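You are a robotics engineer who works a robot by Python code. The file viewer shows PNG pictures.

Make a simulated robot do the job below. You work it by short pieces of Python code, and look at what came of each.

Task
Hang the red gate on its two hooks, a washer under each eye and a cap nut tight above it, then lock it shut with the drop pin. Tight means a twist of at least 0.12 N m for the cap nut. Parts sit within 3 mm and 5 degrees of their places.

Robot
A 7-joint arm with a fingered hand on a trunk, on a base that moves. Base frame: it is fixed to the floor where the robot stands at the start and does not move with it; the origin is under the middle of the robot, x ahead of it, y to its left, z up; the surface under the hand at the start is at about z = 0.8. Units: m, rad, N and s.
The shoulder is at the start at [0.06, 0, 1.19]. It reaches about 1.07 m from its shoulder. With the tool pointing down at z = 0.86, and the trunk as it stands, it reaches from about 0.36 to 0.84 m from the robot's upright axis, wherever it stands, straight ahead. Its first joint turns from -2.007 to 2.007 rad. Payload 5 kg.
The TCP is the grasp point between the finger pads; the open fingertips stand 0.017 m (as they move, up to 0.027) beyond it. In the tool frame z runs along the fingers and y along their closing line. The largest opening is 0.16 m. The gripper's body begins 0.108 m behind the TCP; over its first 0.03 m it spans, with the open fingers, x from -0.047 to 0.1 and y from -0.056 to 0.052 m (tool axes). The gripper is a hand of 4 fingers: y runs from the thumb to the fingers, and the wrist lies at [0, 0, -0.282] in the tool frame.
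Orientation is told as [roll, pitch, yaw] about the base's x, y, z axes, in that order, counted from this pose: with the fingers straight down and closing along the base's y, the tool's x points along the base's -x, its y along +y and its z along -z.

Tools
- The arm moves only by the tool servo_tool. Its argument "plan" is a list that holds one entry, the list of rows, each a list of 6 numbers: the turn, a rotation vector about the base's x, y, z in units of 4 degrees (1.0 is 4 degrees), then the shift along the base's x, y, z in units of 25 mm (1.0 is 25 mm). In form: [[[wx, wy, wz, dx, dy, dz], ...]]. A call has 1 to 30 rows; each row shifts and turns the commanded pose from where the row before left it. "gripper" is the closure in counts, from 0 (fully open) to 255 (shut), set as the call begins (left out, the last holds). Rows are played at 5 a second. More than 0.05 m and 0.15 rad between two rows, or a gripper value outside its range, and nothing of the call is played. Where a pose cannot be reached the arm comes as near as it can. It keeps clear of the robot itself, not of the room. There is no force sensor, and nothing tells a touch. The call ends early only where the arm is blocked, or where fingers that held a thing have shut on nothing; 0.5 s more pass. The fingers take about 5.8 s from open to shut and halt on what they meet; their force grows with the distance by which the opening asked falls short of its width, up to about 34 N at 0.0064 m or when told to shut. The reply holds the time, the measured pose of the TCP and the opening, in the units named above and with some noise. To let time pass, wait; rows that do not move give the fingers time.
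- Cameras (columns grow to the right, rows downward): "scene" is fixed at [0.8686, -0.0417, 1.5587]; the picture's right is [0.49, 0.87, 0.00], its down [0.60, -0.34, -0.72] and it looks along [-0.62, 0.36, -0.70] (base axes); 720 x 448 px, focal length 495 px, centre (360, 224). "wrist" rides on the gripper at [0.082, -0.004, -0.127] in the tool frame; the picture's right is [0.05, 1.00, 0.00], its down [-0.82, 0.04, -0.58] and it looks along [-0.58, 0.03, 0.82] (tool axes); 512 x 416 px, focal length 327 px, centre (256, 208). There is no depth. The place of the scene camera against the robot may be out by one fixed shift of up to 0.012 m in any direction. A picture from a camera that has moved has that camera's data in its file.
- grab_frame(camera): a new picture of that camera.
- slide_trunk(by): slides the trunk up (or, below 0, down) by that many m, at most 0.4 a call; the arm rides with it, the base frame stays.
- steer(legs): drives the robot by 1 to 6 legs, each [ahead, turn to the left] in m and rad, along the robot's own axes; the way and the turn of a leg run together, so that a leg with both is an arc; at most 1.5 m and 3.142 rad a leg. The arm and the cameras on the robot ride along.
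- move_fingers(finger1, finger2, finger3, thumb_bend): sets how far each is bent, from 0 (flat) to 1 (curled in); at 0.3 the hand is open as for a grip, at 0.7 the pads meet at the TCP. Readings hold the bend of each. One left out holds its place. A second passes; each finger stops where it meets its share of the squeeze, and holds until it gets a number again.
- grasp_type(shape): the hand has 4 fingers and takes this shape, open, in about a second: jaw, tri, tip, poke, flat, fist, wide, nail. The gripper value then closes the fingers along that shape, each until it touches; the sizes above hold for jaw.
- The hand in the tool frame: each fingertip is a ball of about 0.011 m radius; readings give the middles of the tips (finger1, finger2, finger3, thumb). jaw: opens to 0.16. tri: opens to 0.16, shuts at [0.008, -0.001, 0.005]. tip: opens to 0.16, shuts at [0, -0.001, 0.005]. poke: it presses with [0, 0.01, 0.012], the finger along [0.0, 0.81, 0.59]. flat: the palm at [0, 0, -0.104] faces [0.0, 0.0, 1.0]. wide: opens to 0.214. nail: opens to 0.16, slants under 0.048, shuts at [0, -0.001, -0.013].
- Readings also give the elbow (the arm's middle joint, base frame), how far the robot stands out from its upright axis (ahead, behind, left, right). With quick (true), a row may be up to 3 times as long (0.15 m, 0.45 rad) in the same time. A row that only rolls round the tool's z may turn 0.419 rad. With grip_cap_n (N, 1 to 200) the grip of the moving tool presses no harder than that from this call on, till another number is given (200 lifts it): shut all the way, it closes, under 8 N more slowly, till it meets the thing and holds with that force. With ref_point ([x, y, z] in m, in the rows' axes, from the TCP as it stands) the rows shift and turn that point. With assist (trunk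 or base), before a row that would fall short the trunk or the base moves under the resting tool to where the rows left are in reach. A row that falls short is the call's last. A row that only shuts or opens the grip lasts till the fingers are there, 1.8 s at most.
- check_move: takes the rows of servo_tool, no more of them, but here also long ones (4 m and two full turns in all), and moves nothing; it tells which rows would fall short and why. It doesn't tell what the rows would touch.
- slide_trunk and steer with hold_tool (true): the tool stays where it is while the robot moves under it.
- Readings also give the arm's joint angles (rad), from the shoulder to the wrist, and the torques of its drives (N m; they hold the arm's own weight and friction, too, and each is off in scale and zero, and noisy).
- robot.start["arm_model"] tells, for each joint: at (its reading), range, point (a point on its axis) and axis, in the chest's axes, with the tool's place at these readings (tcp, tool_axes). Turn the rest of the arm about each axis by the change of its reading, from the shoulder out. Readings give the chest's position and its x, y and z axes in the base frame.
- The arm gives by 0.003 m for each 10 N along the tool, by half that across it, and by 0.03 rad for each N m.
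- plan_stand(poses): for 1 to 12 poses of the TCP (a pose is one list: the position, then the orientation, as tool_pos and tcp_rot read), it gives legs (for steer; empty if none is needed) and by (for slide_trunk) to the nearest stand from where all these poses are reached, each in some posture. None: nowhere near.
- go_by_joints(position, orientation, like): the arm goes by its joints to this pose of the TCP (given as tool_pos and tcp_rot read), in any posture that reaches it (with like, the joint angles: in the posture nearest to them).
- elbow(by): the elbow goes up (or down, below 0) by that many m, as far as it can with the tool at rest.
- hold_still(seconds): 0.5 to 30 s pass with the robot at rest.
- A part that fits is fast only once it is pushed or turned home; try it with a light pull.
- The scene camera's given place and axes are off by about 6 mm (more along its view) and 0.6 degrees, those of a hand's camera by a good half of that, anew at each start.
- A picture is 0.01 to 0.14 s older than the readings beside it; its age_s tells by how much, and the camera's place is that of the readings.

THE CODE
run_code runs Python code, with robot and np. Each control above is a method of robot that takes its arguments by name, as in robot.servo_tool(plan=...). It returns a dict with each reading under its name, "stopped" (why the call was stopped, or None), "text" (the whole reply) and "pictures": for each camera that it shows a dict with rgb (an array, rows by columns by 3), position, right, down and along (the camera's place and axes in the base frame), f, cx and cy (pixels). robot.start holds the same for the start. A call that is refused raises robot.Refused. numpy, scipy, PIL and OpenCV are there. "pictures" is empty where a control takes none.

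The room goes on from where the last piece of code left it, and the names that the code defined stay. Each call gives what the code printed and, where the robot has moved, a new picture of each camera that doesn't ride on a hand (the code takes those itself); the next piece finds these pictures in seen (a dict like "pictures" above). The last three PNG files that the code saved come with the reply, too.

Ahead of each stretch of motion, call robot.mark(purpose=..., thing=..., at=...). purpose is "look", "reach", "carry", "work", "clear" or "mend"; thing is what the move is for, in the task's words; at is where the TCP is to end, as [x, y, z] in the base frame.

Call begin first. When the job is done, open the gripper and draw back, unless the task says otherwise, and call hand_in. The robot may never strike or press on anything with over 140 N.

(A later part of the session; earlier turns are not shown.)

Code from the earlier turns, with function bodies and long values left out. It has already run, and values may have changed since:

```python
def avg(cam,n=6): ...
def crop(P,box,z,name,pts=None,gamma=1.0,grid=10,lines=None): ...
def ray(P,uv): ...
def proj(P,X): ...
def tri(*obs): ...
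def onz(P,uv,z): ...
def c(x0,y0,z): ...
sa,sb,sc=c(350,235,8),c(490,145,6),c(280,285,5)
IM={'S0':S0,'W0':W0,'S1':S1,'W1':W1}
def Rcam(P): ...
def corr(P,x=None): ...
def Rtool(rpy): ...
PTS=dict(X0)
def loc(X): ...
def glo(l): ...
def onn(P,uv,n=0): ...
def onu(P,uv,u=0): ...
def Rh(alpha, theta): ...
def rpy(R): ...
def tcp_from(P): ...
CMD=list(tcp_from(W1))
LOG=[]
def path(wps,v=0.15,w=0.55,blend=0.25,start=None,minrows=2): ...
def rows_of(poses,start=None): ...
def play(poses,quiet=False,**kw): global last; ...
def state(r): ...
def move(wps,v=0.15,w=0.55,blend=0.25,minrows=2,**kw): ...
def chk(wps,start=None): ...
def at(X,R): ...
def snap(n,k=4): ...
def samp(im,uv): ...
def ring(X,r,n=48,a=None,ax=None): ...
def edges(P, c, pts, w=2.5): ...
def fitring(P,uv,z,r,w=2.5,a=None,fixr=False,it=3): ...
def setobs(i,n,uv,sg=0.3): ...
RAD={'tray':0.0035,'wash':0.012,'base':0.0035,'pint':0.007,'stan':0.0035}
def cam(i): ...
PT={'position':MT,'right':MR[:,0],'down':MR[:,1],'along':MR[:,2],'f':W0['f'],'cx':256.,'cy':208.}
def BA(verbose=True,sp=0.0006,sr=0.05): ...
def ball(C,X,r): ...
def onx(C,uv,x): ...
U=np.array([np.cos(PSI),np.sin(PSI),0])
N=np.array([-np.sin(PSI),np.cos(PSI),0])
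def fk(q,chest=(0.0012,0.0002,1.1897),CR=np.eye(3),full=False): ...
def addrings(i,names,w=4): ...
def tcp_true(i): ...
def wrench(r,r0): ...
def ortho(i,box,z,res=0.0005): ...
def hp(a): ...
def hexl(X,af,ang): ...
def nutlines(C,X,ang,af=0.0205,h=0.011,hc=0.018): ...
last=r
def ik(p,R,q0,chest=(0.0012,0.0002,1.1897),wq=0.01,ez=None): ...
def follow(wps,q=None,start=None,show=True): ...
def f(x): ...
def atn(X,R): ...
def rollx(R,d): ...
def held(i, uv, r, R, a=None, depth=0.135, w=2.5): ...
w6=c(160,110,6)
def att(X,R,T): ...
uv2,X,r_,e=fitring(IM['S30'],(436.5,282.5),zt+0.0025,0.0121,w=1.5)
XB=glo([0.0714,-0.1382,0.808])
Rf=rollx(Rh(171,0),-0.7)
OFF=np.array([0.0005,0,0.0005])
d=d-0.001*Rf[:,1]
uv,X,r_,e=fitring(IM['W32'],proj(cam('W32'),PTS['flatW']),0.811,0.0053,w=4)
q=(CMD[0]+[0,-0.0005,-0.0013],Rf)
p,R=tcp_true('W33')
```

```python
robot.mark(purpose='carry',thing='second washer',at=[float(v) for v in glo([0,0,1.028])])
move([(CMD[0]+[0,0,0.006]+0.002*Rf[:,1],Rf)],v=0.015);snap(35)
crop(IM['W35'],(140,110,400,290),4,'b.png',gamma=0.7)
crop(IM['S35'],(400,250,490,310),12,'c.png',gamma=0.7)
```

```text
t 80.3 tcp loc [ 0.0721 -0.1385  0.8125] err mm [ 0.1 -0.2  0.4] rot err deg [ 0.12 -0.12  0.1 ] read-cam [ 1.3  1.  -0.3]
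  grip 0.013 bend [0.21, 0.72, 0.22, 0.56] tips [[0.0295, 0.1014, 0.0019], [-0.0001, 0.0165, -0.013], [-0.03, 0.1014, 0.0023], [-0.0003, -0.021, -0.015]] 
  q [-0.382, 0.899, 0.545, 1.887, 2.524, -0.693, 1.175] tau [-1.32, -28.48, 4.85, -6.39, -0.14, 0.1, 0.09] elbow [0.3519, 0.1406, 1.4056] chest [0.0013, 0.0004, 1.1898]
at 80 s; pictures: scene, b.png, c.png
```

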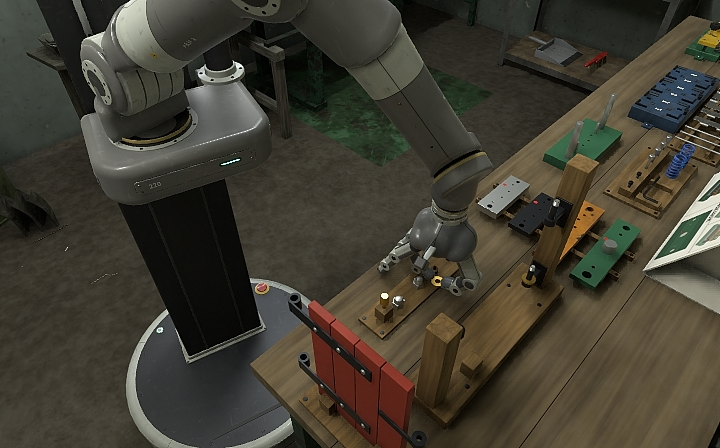

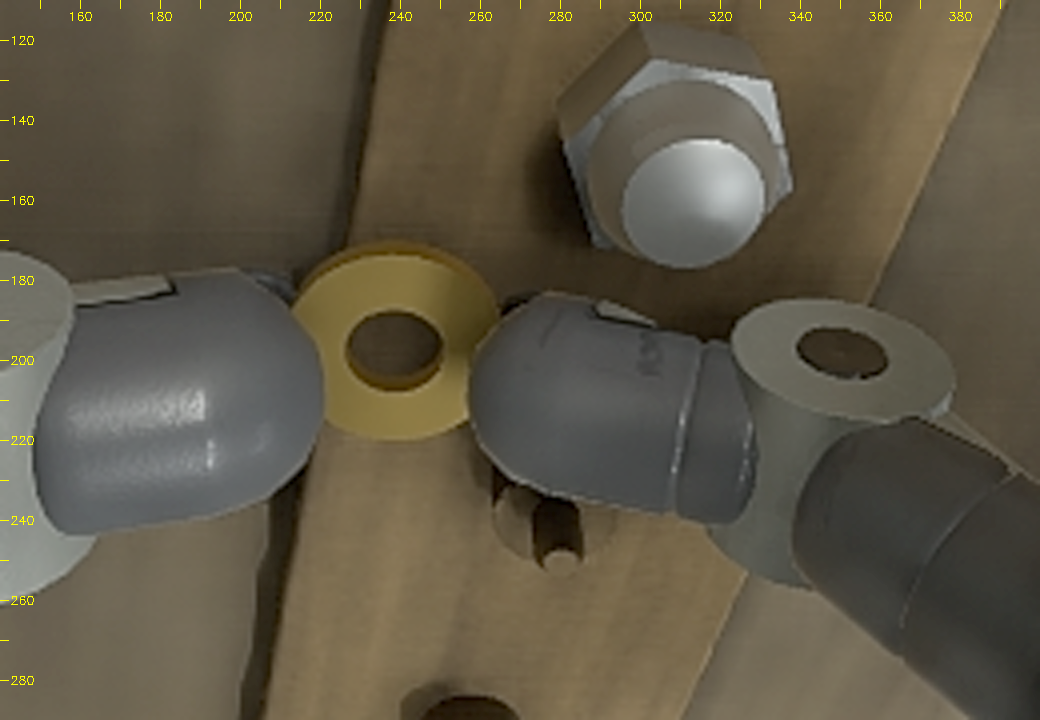

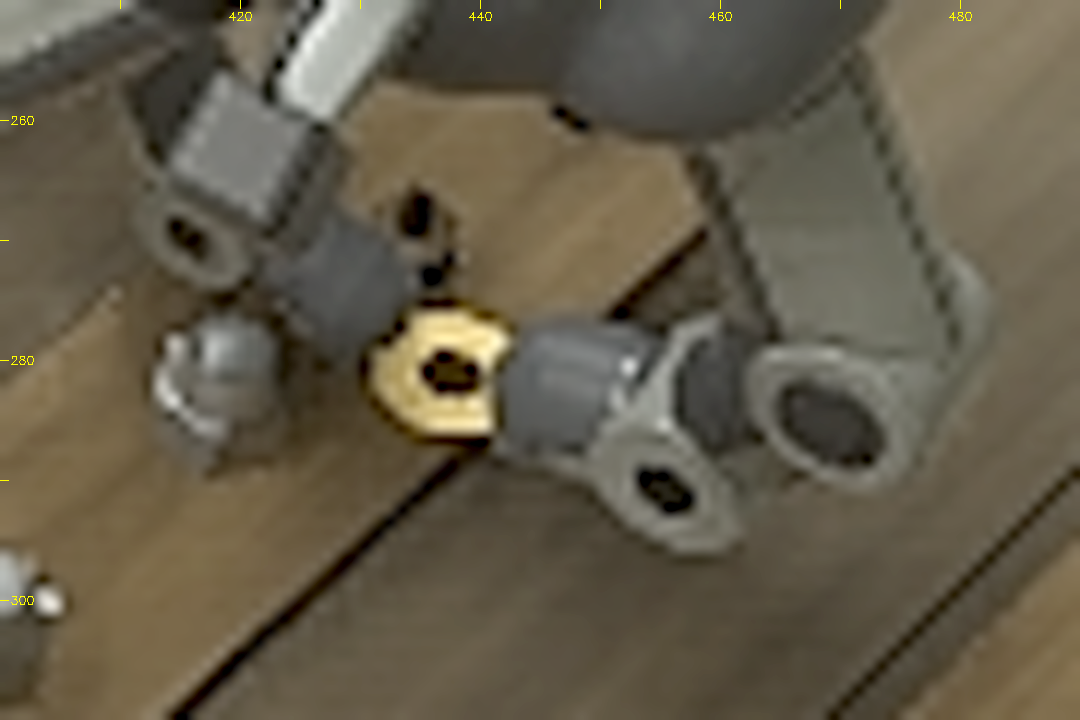

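```python
t,uv,rr,e=held('W35',(238.5,197.5),0.0053,Rf,w=1.2);print(t,uv,rr)
o,dd=ray(corr(PT),(238.5,197.3));TW=o+dd*(-0.0046-o[2])/dd[2];print(TW)
OFF=np.array([0.0005,-0.0003,0.0005])
pp=path([(CMD[0]+[0,0,0.03],Rf)],v=0.04,blend=0.15)[:-1]
pp+=path([att(glo([0.06,-0.13,1.085]),Rf,TW),att(glo([0.02,-0.01,1.09]),Rf,TW),att(glo([0.0,0,1.08]),Rf,TW),att(glo([0,0,1.068])+OFF,Rf,TW)],v=0.1,blend=0.25,start=pp[-1])
print(len(pp))
play(pp[:17],quiet=True)
if not last['stopped']: play(pp[17:])
snap(36)
crop(IM['W36'],(0,0,512,416),2,'a.png',gamma=0.6,grid=20)
crop(IM['W36'],(160,110,330,260),6,'b.png',gamma=0.6)
crop(IM['S36'],(520,160,600,240),10,'c.png',gamma=0.6)
```

```text
[ 0.0004 -0.0021 -0.0057] [238.6461 198.0842] 0.0050886481372020165
[ 0.0001 -0.0022 -0.0046]
28
t 86.8 tcp loc [ 0.0002 -0.0028  1.0649] err mm [-1.   0.2  0.9] rot err deg [ 0.12 -0.04  0.06] read-cam [ 1.3  1.3 -0.9]
  grip 0.0132 bend [0.22, 0.72, 0.22, 0.56] tips [[0.0295, 0.1014, 0.0019], [-0.0001, 0.0165, -0.013], [-0.0299, 0.1004, 0.0019], [-0.0003, -0.021, -0.015]] 
  q [-0.218, 1.073, 1.246, 1.22, 2.712, -1.782, 1.426] tau [-0.61, -32.21, 10.58, -7.07, -0.09, 0.13, 0.0] elbow [0.3892, 0.1125, 1.3644] chest [0.0015, 0.0004, 1.1893]
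at 87 s; pictures: scene, a.png, b.png, c.png
```

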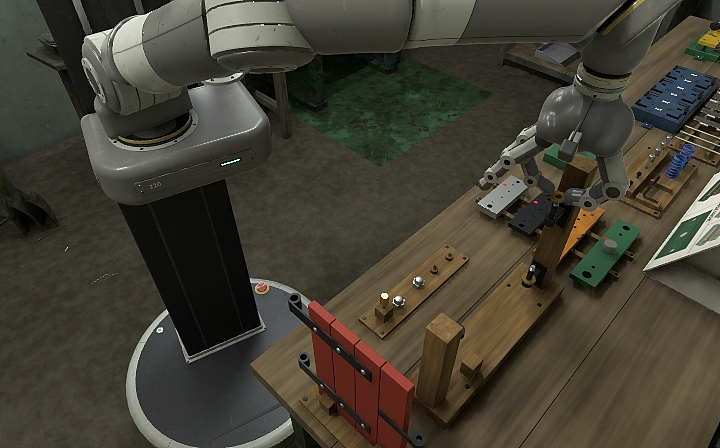

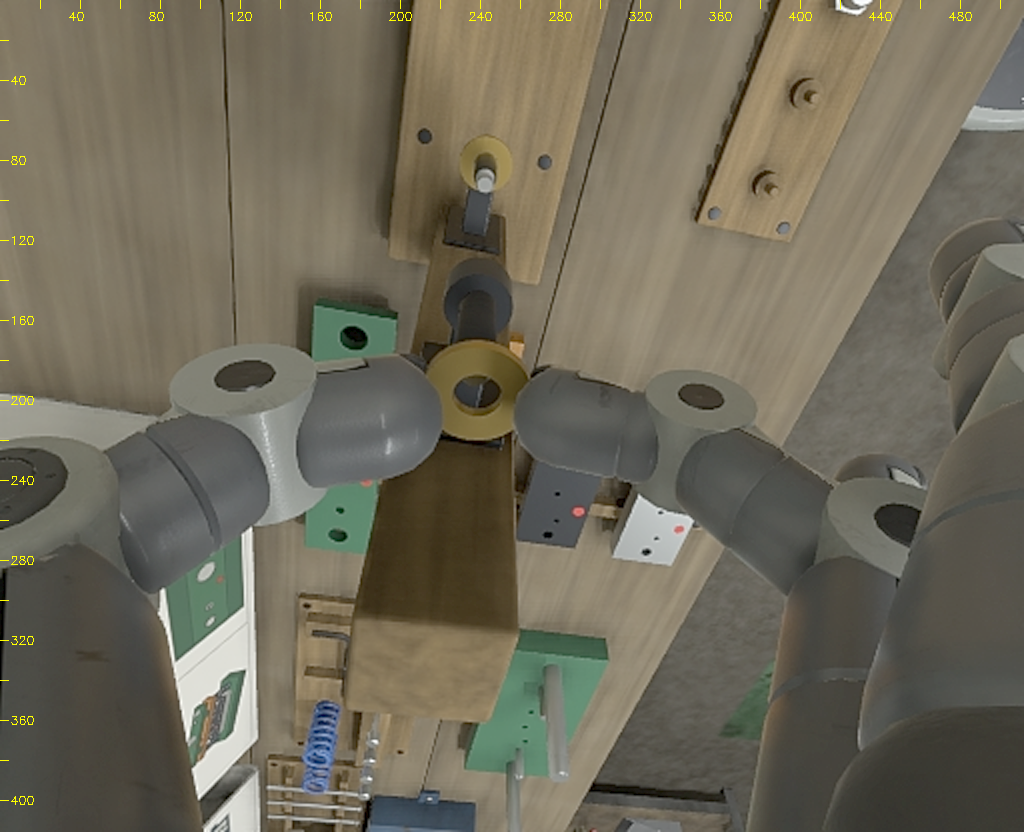

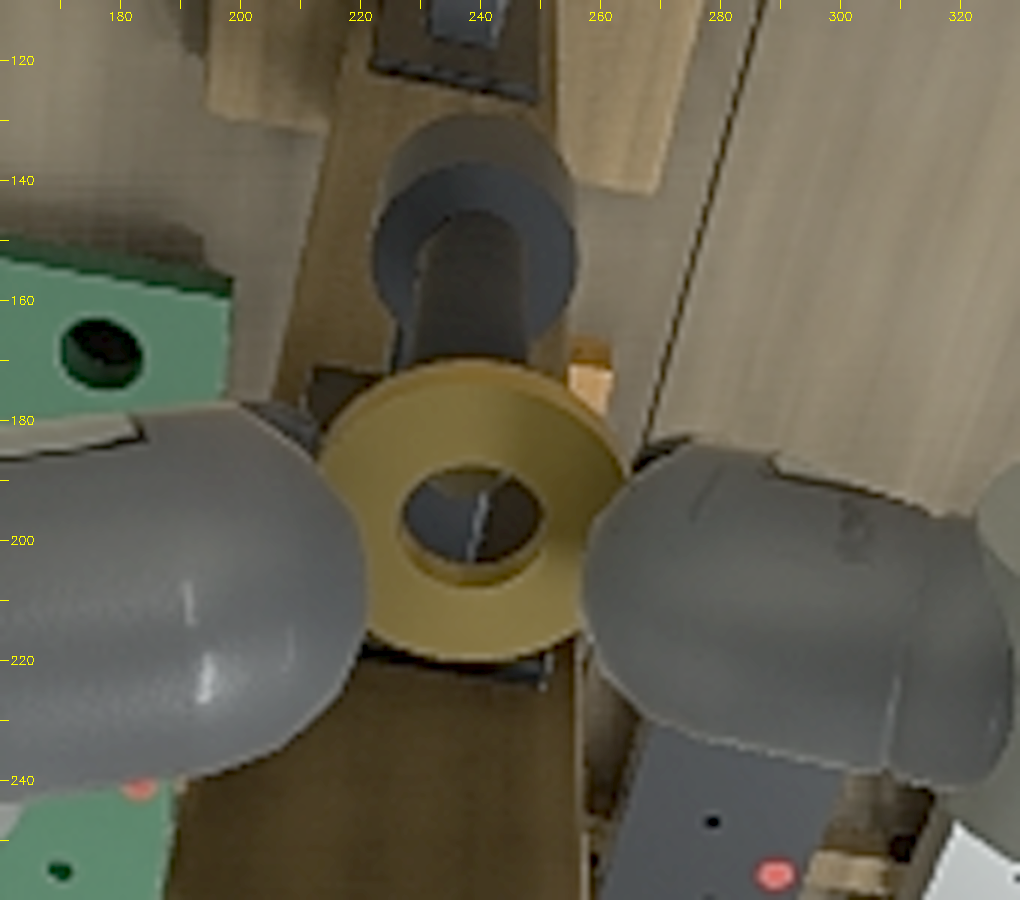

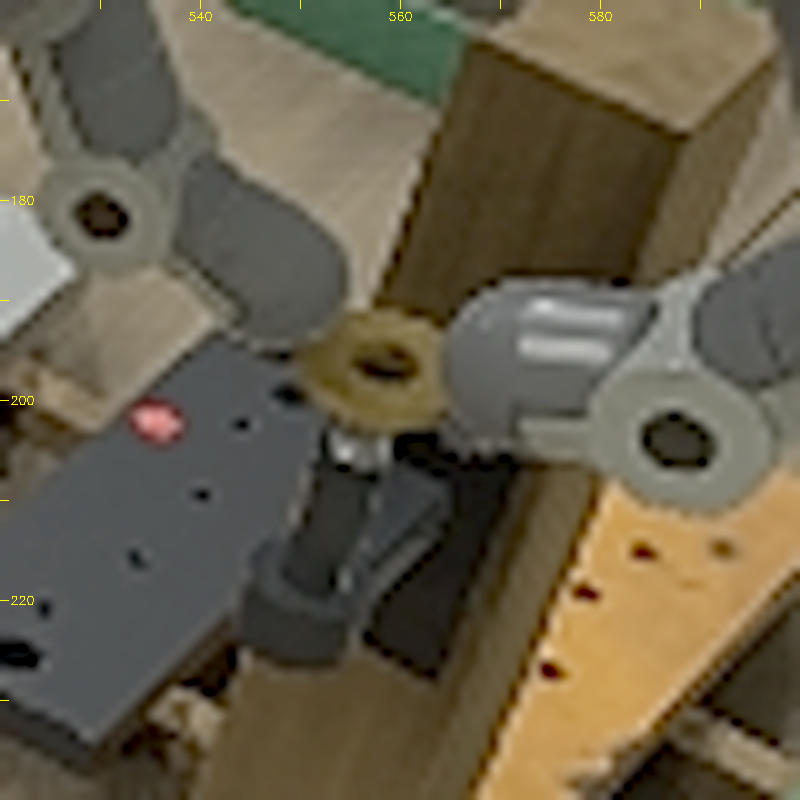

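```python
addrings('W36',['baseS1','baseS3','trayS1','trayS2'],w=1.8)
uv,X,r_,e=fitring(IM['W36'],w6(475,258),1.025,0.0095,w=1.5,a=np.radians(np.linspace(-110,110,30)));print(uv,r_,e);setobs('W36','collU',uv,0.3)
uv,X,r_,e=fitring(IM['W19'],w6(500,322),1.025,0.0095,w=1.2,a=np.radians(np.linspace(60,250,30)),fixr=True);print(uv,r_,e);setobs('W19','collU',uv,0.4)
setobs('W36','hookU',w6(468,458),0.7)
setobs('W36','tmpW2',w6(471,526),0.3);setobs('S36','tmpW2',(520+38.3,160+36.1),0.4)
BA(['hook','coll','tmpW2'],sp=0.001)
p,R=tcp_true('W36');print('true-cmd',p-CMD[0],loc(p+R@TW))
d=PTS['hookU']-(PTS['tmpW2']+p+R@TW)/2;print(d)
if np.linalg.norm(d[:2])<0.002:
    dz=PTS['collU'][2]+0.006-PTS['tmpW2'][2];d[2]=0
    move([(CMD[0]+d+[0,0,-0.003],Rf),(CMD[0]+d+[0,0,dz],Rf)],v=0.025,blend=0.1);snap(37)
    crop(IM['W37'],(160,110,330,280),5,'b.png',gamma=0.6)
    crop(IM['S37'],(510,160,590,240),10,'c.png',gamma=0.6)
```

```text
W36 baseS1 [ 0.3 -0.1] 3.95 0.09
W36 baseS3 [ 0.1 -0.5] 3.85 0.09
W36 trayS1 [0.5 0.1] 4.03 0.09
W36 trayS2 [ 0.6 -0.1] 4.01 0.12
[239.2635 153.5606] 0.009488369423600783 0.10430003797945867
[243.3772 164.7547] 0.0095 0.22656788236302997
cost 49.344145189176245 n 277
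S [ 0.002  -0.0047  0.0102 -0.0059 -0.0153 -0.0073] [0.0016 0.0018 0.0016 0.002  0.0017 0.0015]
W [0.0046 0.0012 0.0057 0.0023 0.0035 0.0076] [0.0003 0.0003 0.0006 0.0008 0.0008 0.0014]
{'W0': [-0.0, 0.3, -0.0], 'W10': [0.0, -0.6, -0.2], 'W11': [-0.1, -0.2, 0.6], 'W12': [0.5, 0.5, -0.0], 'W13': [-0.2, -0.1, -0.2], 'W14': [-1.3, 1.0, 0.4], 'W15': [0.2, 0.6, -0.3], 'W16': [-0.1, -0.7, 0.4], 'W19': [0.0, -0.0, 0.6], 'W2': [0.8, -0.0, -0.3], 'W20': [-1.1, -0.9, -0.3], 'W21': [0.7, 0.9, -0.3], 'W22': [-0.3, -0.4, 0.3], 'W25': [0.9, 1.0, -0.2], 'W28': [-0.1, -0.8, 0.1], 'W3': [0.4, 1.5, 0.8], 'W30': [0.7, -0.8, 0.3], 'W31': [-0.6, -0.9, -0.7], 'W32': [-1.2, -0.4, -0.1], 'W33': [0.2, -0.4, 0.1], 'W36': [0.2, 0.4, -0.6], 'W4': [0.1, 0.1, -0.6], 'W5': [1.1, -0.7, 0.5], 'W7': [-0.9, -1.4, -0.3], 'W8': [-0.8, 0.9, 0.1], 'W9': [0.4, 1.2, 0.2]}
collL [0.5165 0.4859 0.8745] [-0.0004  0.0004  0.8745] [0.4 0.4 1.1] {'W2': (-0.4, -0.1), 'S0': (-0.2, -0.2), 'W0': (-0.0, 0.3), 'W22': (-0.0, -0.1)}
collU [0.5164 0.486  1.0257] [-0.0005  0.0004  1.0257] [0.4 0.4 0.7] {'S0': (0.7, -0.5), 'W0': (-0.0, 1.1), 'W36': (0.1, -0.2), 'W19': (0.1, 0.1)}
hookL [0.5164 0.4859 0.9113] [-0.0004  0.0004  0.9113] [0.4 0.4 0.8] {'S0': (-0.0, 0.2), 'W0': (-0.0, 0.0), 'W2': (0.1, 0.6), 'W25': (-0.1, 0.1), 'W22': (0.2, -0.1)}
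hookU [0.5165 0.4859 1.0605] [-0.0004  0.0004  1.0605] [0.4 0.4 0.6] {'S0': (0.0, -0.3), 'W0': (-0.1, -0.2), 'W19': (0.7, 0.2), 'W21': (-0.1, -0.1), 'W20': (-0.1, -0.1), 'W22': (-0.0, 0.0), 'W36': (-0.4, 0.7)}
tmpW2 [0.5163 0.4848 1.0706] [ 0.0006 -0.0001  1.0706] [0.7 1.2 1.8] {'W36': (-0.0, 0.0), 'S36': (-0.2, -0.0)}
true-cmd [-0.0008  0.0005  0.0004] [-0.0003 -0.0003  1.0689]
[ 0.0004  0.0007 -0.0092]
t 88.8 tcp loc [ 0.0002 -0.0003  1.0251] err mm [0.9 0.3 0.2] rot err deg [ 0.1  -0.2   0.05] read-cam [-1.2  0.4  0.1]
  grip 0.013 bend [0.22, 0.72, 0.22, 0.57] tips [[0.0295, 0.1014, 0.0019], [-0.0001, 0.0165, -0.013], [-0.0299, 0.1004, 0.0019], [-0.0003, -0.021, -0.015]] 
  q [-0.216, 1.112, 1.218, 1.257, 2.648, -1.702, 1.41] tau [-1.8, -31.8, 10.78, -6.47, 0.17, 0.57, -0.01] elbow [0.3986, 0.1113, 1.3482] chest [0.0015, 0.0002, 1.1893]
at 89 s; pictures: scene, b.png, c.png
```

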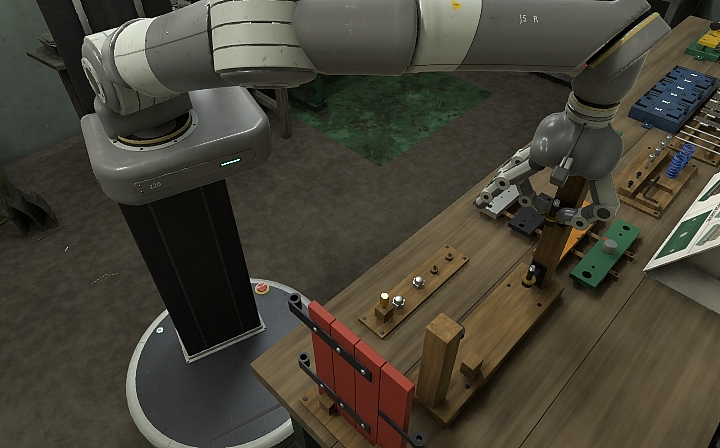

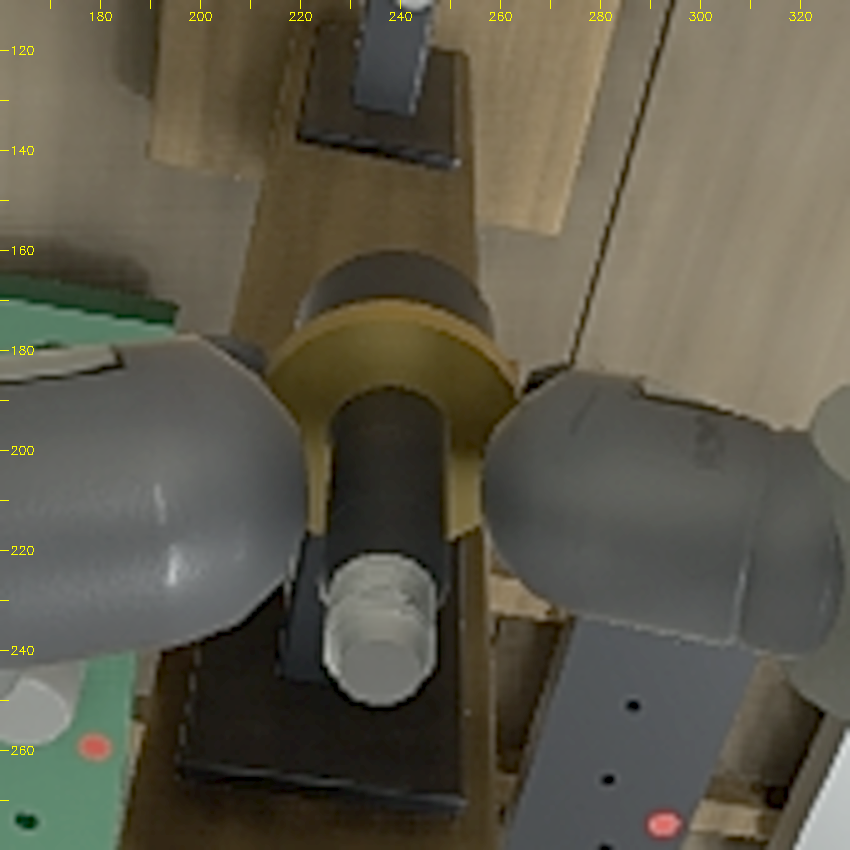

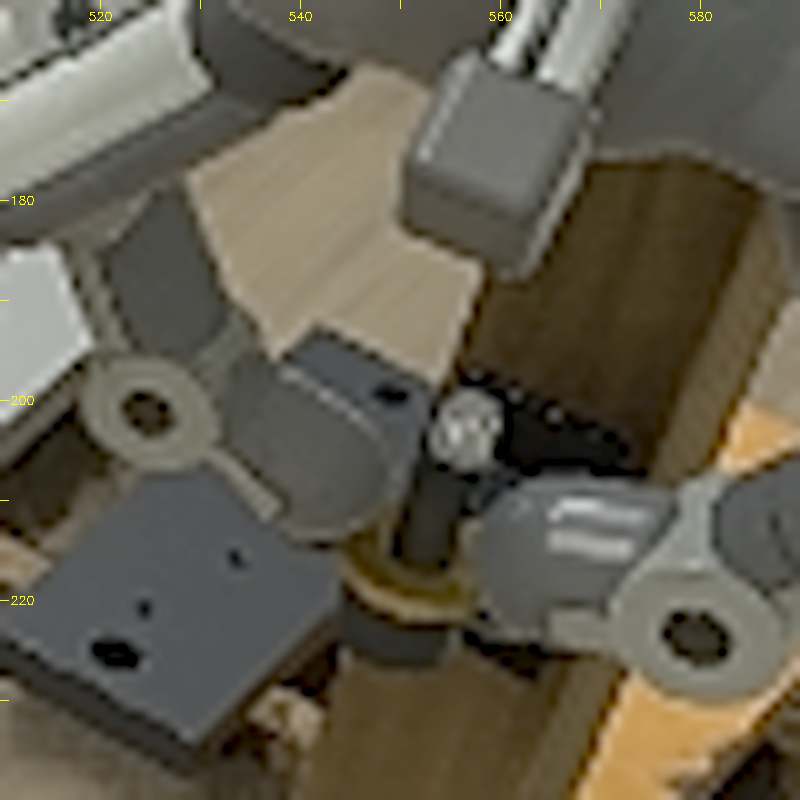

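```python
H=PTS['hookU'].copy();H[2]=0
robot.mark(purpose='clear',thing='second washer',at=[float(v) for v in glo([0.06,-0.01,1.12])])
q=(CMD[0]+[0,0,-0.0005],Rf)
play([q,q,q]+path([(glo([0.002,0,1.07]),Rf),(glo([0.10,-0.02,1.13]),Rh(160,0))],start=q,v=0.12),gripper=190);snap(38)
crop(IM['W38'],(0,0,512,416),2,'a.png',gamma=0.6,grid=20)
Sc=cam('S0')
for n in('eyeL','latch'): print(n,loc(PTS[n]))
ug=loc(PTS['eyeL'])[0]
print('eyeU',loc(onu(Sc,sc(73,63),ug)))
for nm,p_,du in[('top',(172,74),-0.006),('top',(142,100),0.006),('top',(641,535),0.006),('top',(673,502),-0.006),('strap end top',(456,440),0.009),('strap end bot',(455,484),0.009),('bottom',(470,803),0.006),('bottom',(197,540),0.006)]: print(nm,loc(onu(Sc,sc(*p_),ug+du)))
C=cam('W19')
for nm,p_,du in[('batten bot',(513,680),-0.016),('batten top',(517,703),-0.016),('batten top in',(519,709),-0.006),('bot',(512,648),-0.006)]: print(nm,loc(onu(C,np.array(p_)/2,ug+du)))
crop(IM['W19'],(220,260,400,416),6,'b.png',gamma=0.6)
```

```text
t 92.7 tcp loc [ 0.0988 -0.0197  1.1322] err mm [-0.1  1.2  2.2] rot err deg [ 0.16 -0.05 -0.25] read-cam [ 0.9  0.4 -2.1]
  grip 0.0401 bend [0.03, 0.64, 0.02, 0.5] tips [[0.0303, 0.1217, -0.0127], [-0.0003, 0.0314, -0.0117], [-0.0298, 0.1241, -0.0151], [0.0002, -0.0326, -0.014]] 
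  q [0.072, 0.96, 1.407, 1.415, 2.784, -1.847, 1.223] tau [-1.45, -26.66, 10.45, -8.08, -0.04, -0.03, 0.05] elbow [0.3806, 0.0161, 1.4039] chest [0.0015, 0.0006, 1.1898]
eyeL [ 0.3729 -0.1706  0.8695]
latch [0.3733 0.0534 0.9458]
eyeU [ 0.3729 -0.1688  1.0219]
top [ 0.3669 -0.1336  1.0441]
top [ 0.3789 -0.1311  1.0471]
top [0.3789 0.0334 1.0449]
top [0.3669 0.0327 1.0423]
strap end top [ 0.3819 -0.0191  1.0233]
strap end bot [ 0.3819 -0.0192  1.0022]
bottom [ 0.3789 -0.0134  0.8154]
bottom [ 0.3789 -0.1325  0.8123]
batten bot [ 0.3569 -0.129   0.8505]
batten top [ 0.3569 -0.127   0.8717]
batten top in [ 0.3669 -0.1293  0.8699]
bot [ 0.3669 -0.1316  0.811 ]
at 93 s; pictures: scene, a.png, b.png
```

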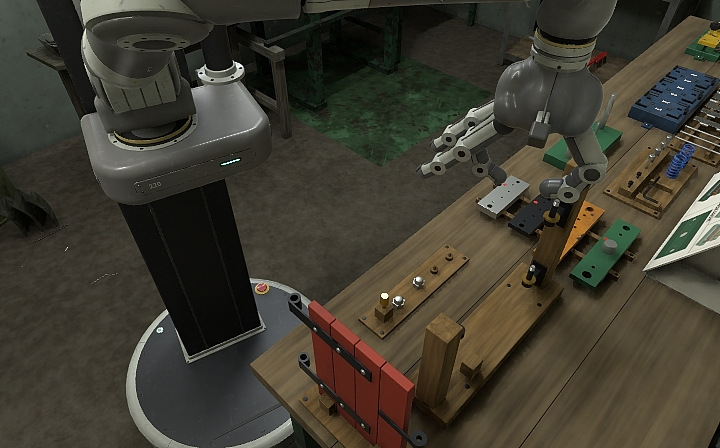

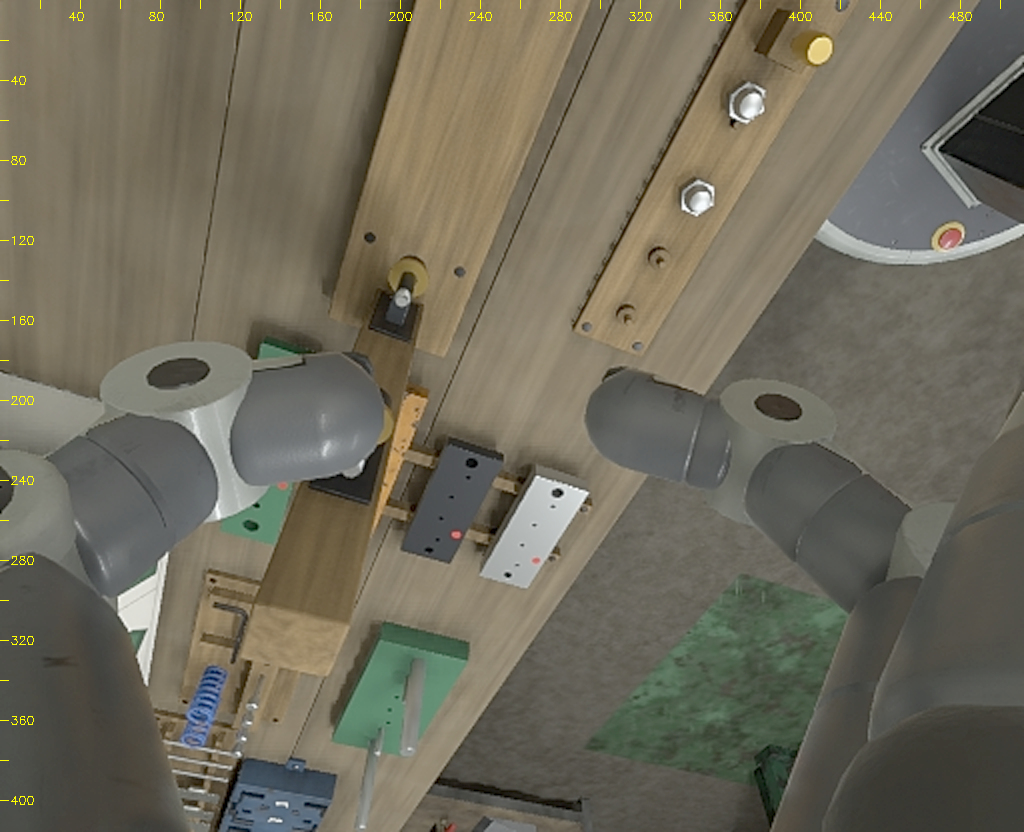

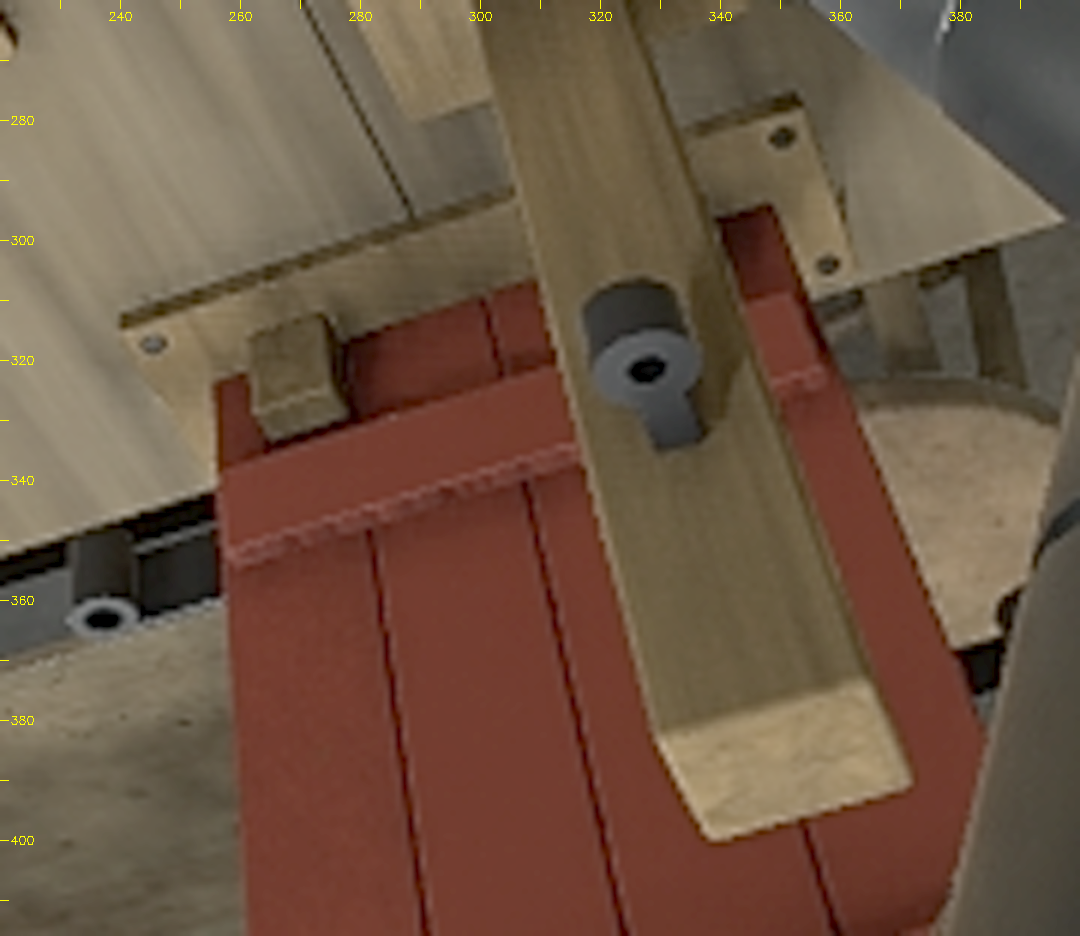

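```python
Rg=rollx(Rh(90,0),-2.4)
Gp=glo([0.370,-0.056,1.017])
robot.mark(purpose='reach',thing='red gate',at=[float(v) for v in Gp])
def gdir(a): return np.cos(np.radians(a))*U-np.sin(np.radians(a))*N
sq=[(Gp+[0,0,0.07],Rg),(Gp,Rg),(Gp+[0,0,0.1],Rg),(glo([0.25,-0.2,1.12]),Rh(40,0)),(glo([0.05,-0.16,1.11]),Rh(-40,0)),(H+0.115*gdir(125)+[0,0,1.09],Rh(-55,0)),(H+0.115*gdir(125)+[0,0,1.045],Rh(-55,0))]
chk(sq);follow(sq)
last=robot.grasp_type(shape='jaw')
pp=path([(Gp+[0,0,0.09],Rg),(Gp+[0,0,0.058],Rg)],v=0.12,w=0.55)
k=[i for i,(p,_) in enumerate(pp) if loc(p)[0]>0.30][0]
play(pp[:k+1],gripper=172,grip_cap_n=25);snap(39)
play(pp[k+1:]);snap(40)
crop(IM['W39'],(0,0,512,416),2,'a.png',gamma=0.6,grid=20,pts=proj(cam('W39'),list(PTS.values())))
crop(IM['W40'],(0,0,512,416),2,'b.png',gamma=0.6,grid=20,pts=proj(cam('W40'),list(PTS.values())))
```

```text
every row is in reach
fingertips at the last pose, as now bent (base frame): [[0.417, 0.647, 1.058], [0.417, 0.551, 1.056], [0.474, 0.63, 1.06], [0.397, 0.49, 1.059]]
[ 0.37  -0.056  1.087] [ 0.63  0.64  1.19  1.79  2.86 -1.41 -0.69] err 0.0 elbow [ 0.28 -0.11  1.49]
[ 0.37  -0.056  1.017] [ 0.43  0.59  0.86  1.85  2.86 -1.14 -0.85] err 0.0 elbow [ 0.29 -0.07  1.5 ]
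[ 0.37  -0.056  1.117] [ 0.69  0.68  1.32  1.75  2.86 -1.54 -0.6 ] err 0.001 elbow [ 0.28 -0.13  1.48]
[ 0.25 -0.2   1.12] [ 0.89  0.7   1.79  2.15  2.86 -1.5  -1.08] err 0.001 elbow [ 0.24 -0.16  1.49]
[ 0.05 -0.16  1.11] [ 0.1   0.69  1.37  1.82  2.86 -1.5  -2.22] err 0.0 elbow [0.32 0.01 1.48]
[-0.066  -0.0942  1.09  ] [-0.35  0.86  1.1   1.38  2.86 -1.62 -2.46] err 0.001 elbow [0.34 0.14 1.43]
[-0.066  -0.0942  1.045 ] [-0.4   0.84  0.95  1.43  2.86 -1.45 -2.55] err 0.0 elbow [0.33 0.15 1.43]
t 96.3 tcp loc [ 0.319  -0.0499  1.1109] err mm [-0.6 -0.8 -0.5] rot err deg [0.04 0.24 0.29] read-cam [ 1.3 -0.4  0.3]
  grip 0.0523 bend [0.57, 0.57, 0.57, 0.57] tips [[0.0304, 0.0357, 0.0061], [-0.0002, 0.0366, 0.0065], [-0.0296, 0.036, 0.0058], [0.0005, -0.0394, 0.0031]] 
  q [0.595, 1.229, 1.77, 1.721, 2.676, -2.152, 0.295] tau [-0.7, -25.49, 12.25, -4.69, -0.06, -0.1, 0.04] elbow [0.3835, -0.1701, 1.325] chest [0.0002, -0.0007, 1.1899]
t 97.8 tcp loc [ 0.3699 -0.0558  1.0763] err mm [0.2 0.2 1.3] rot err deg [-0.    0.04  0.17] read-cam [ 1.  -0.6 -1.7]
  grip 0.052 bend [0.57, 0.57, 0.57, 0.57] tips [[0.0304, 0.0357, 0.0061], [-0.0002, 0.0366, 0.0065], [-0.0296, 0.036, 0.0058], [0.0005, -0.0394, 0.0031]] 
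  q [0.688, 1.365, 1.803, 1.792, 2.592, -2.225, 0.07] tau [-0.71, -25.04, 12.67, -3.06, -0.31, 0.05, 0.07] elbow [0.3753, -0.2105, 1.2749] chest [0.0003, -0.0011, 1.1903]
at 98 s; pictures: scene, a.png, b.png
```

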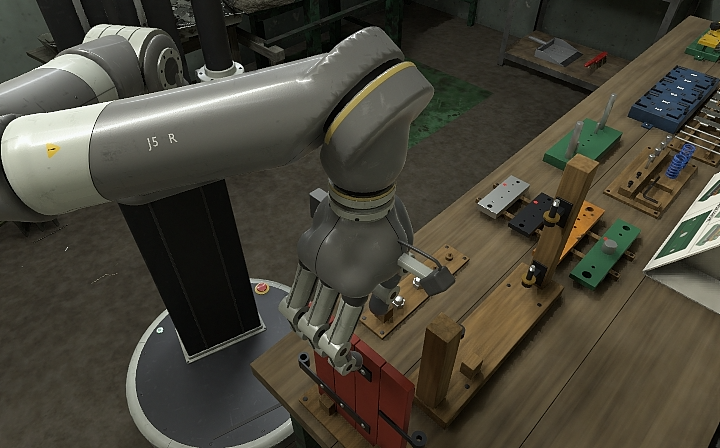

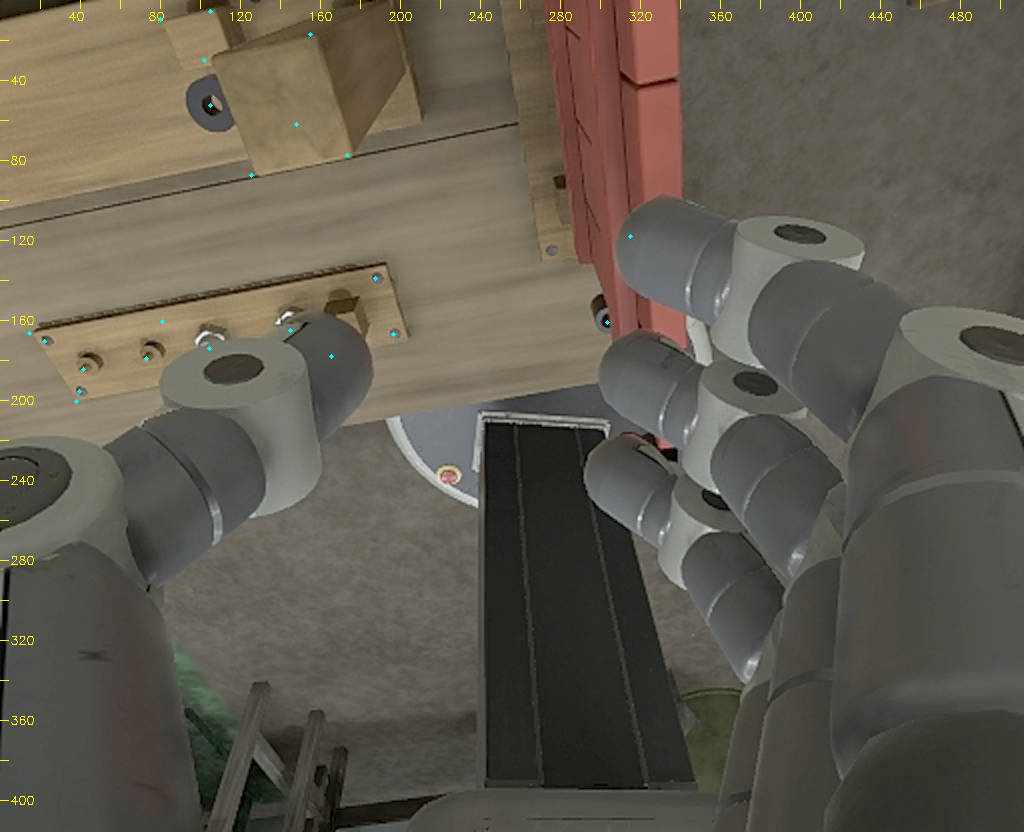

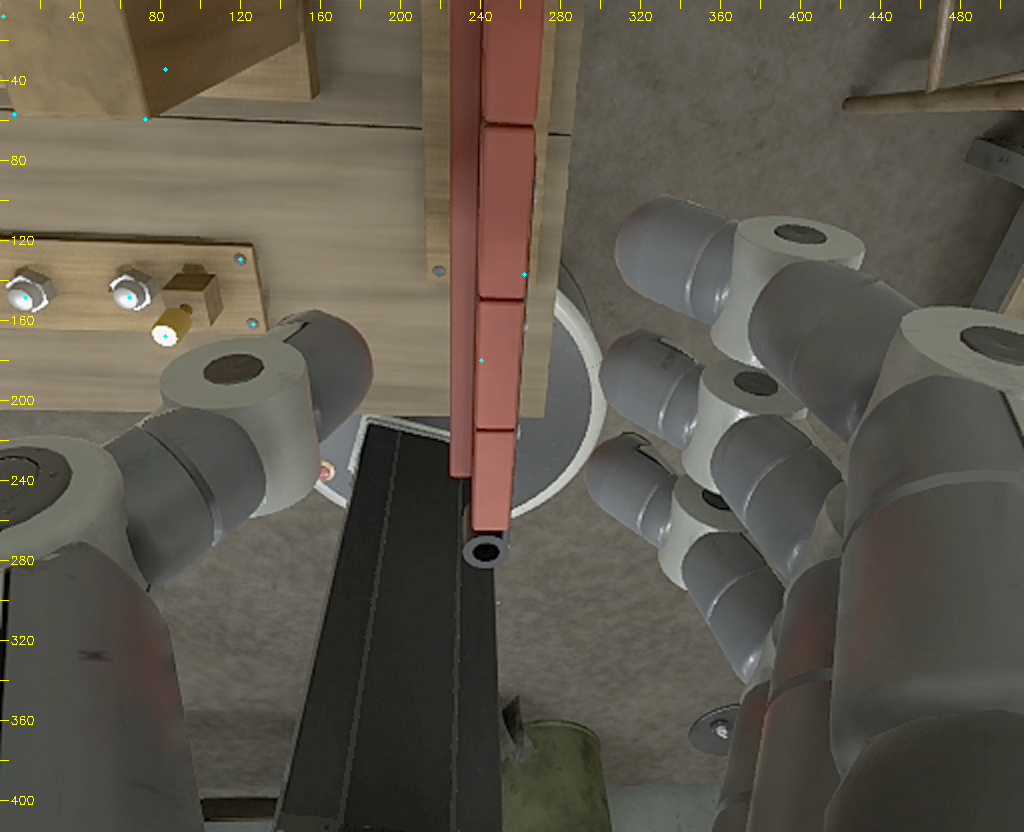

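```python
addrings('W38',['baseS1','baseS3','trayS1','trayS2','pintop'],w=1.8)
addrings('W39',['trayS1','trayS2','trayS3','trayS4'],w=1.8)
addrings('W40',['trayS3','trayS4','pintop'],w=1.8)
crop(IM['W40'],(200,190,290,300),9,'a.png',gamma=0.6)
crop(IM['W40'],(200,40,290,160),8,'b.png',gamma=0.6)
crop(IM['W39'],(80,0,350,180),4,'c.png',gamma=0.6)
```

```text
W38 baseS1 [-0.4  0.3] 3.93 0.11
W38 baseS3 [-0.6  0.3] 3.84 0.1
W38 trayS1 [-0.1  0.5] 4.19 0.11
W38 trayS2 [-0.1  0.4] 4.06 0.1
W38 pintop [-0.1  0.5] 6.13 0.07
W39 trayS1 [ 1.5 -0.2] 4.19 0.09
W39 trayS2 [ 1.8 -0.1] 4.02 0.08
W39 trayS3 [ 1.  -0.2] 4.13 0.12
W39 trayS4 [1.2 0.1] 4.14 0.1
W40 trayS3 [ 0.1 -0.2] 4.16 0.1
W40 trayS4 [0.1 0.1] 3.97 0.1
W40 pintop [ 0.1 -0.1] 6.39 0.1
at 98 s; pictures: a.png, b.png, c.png
```

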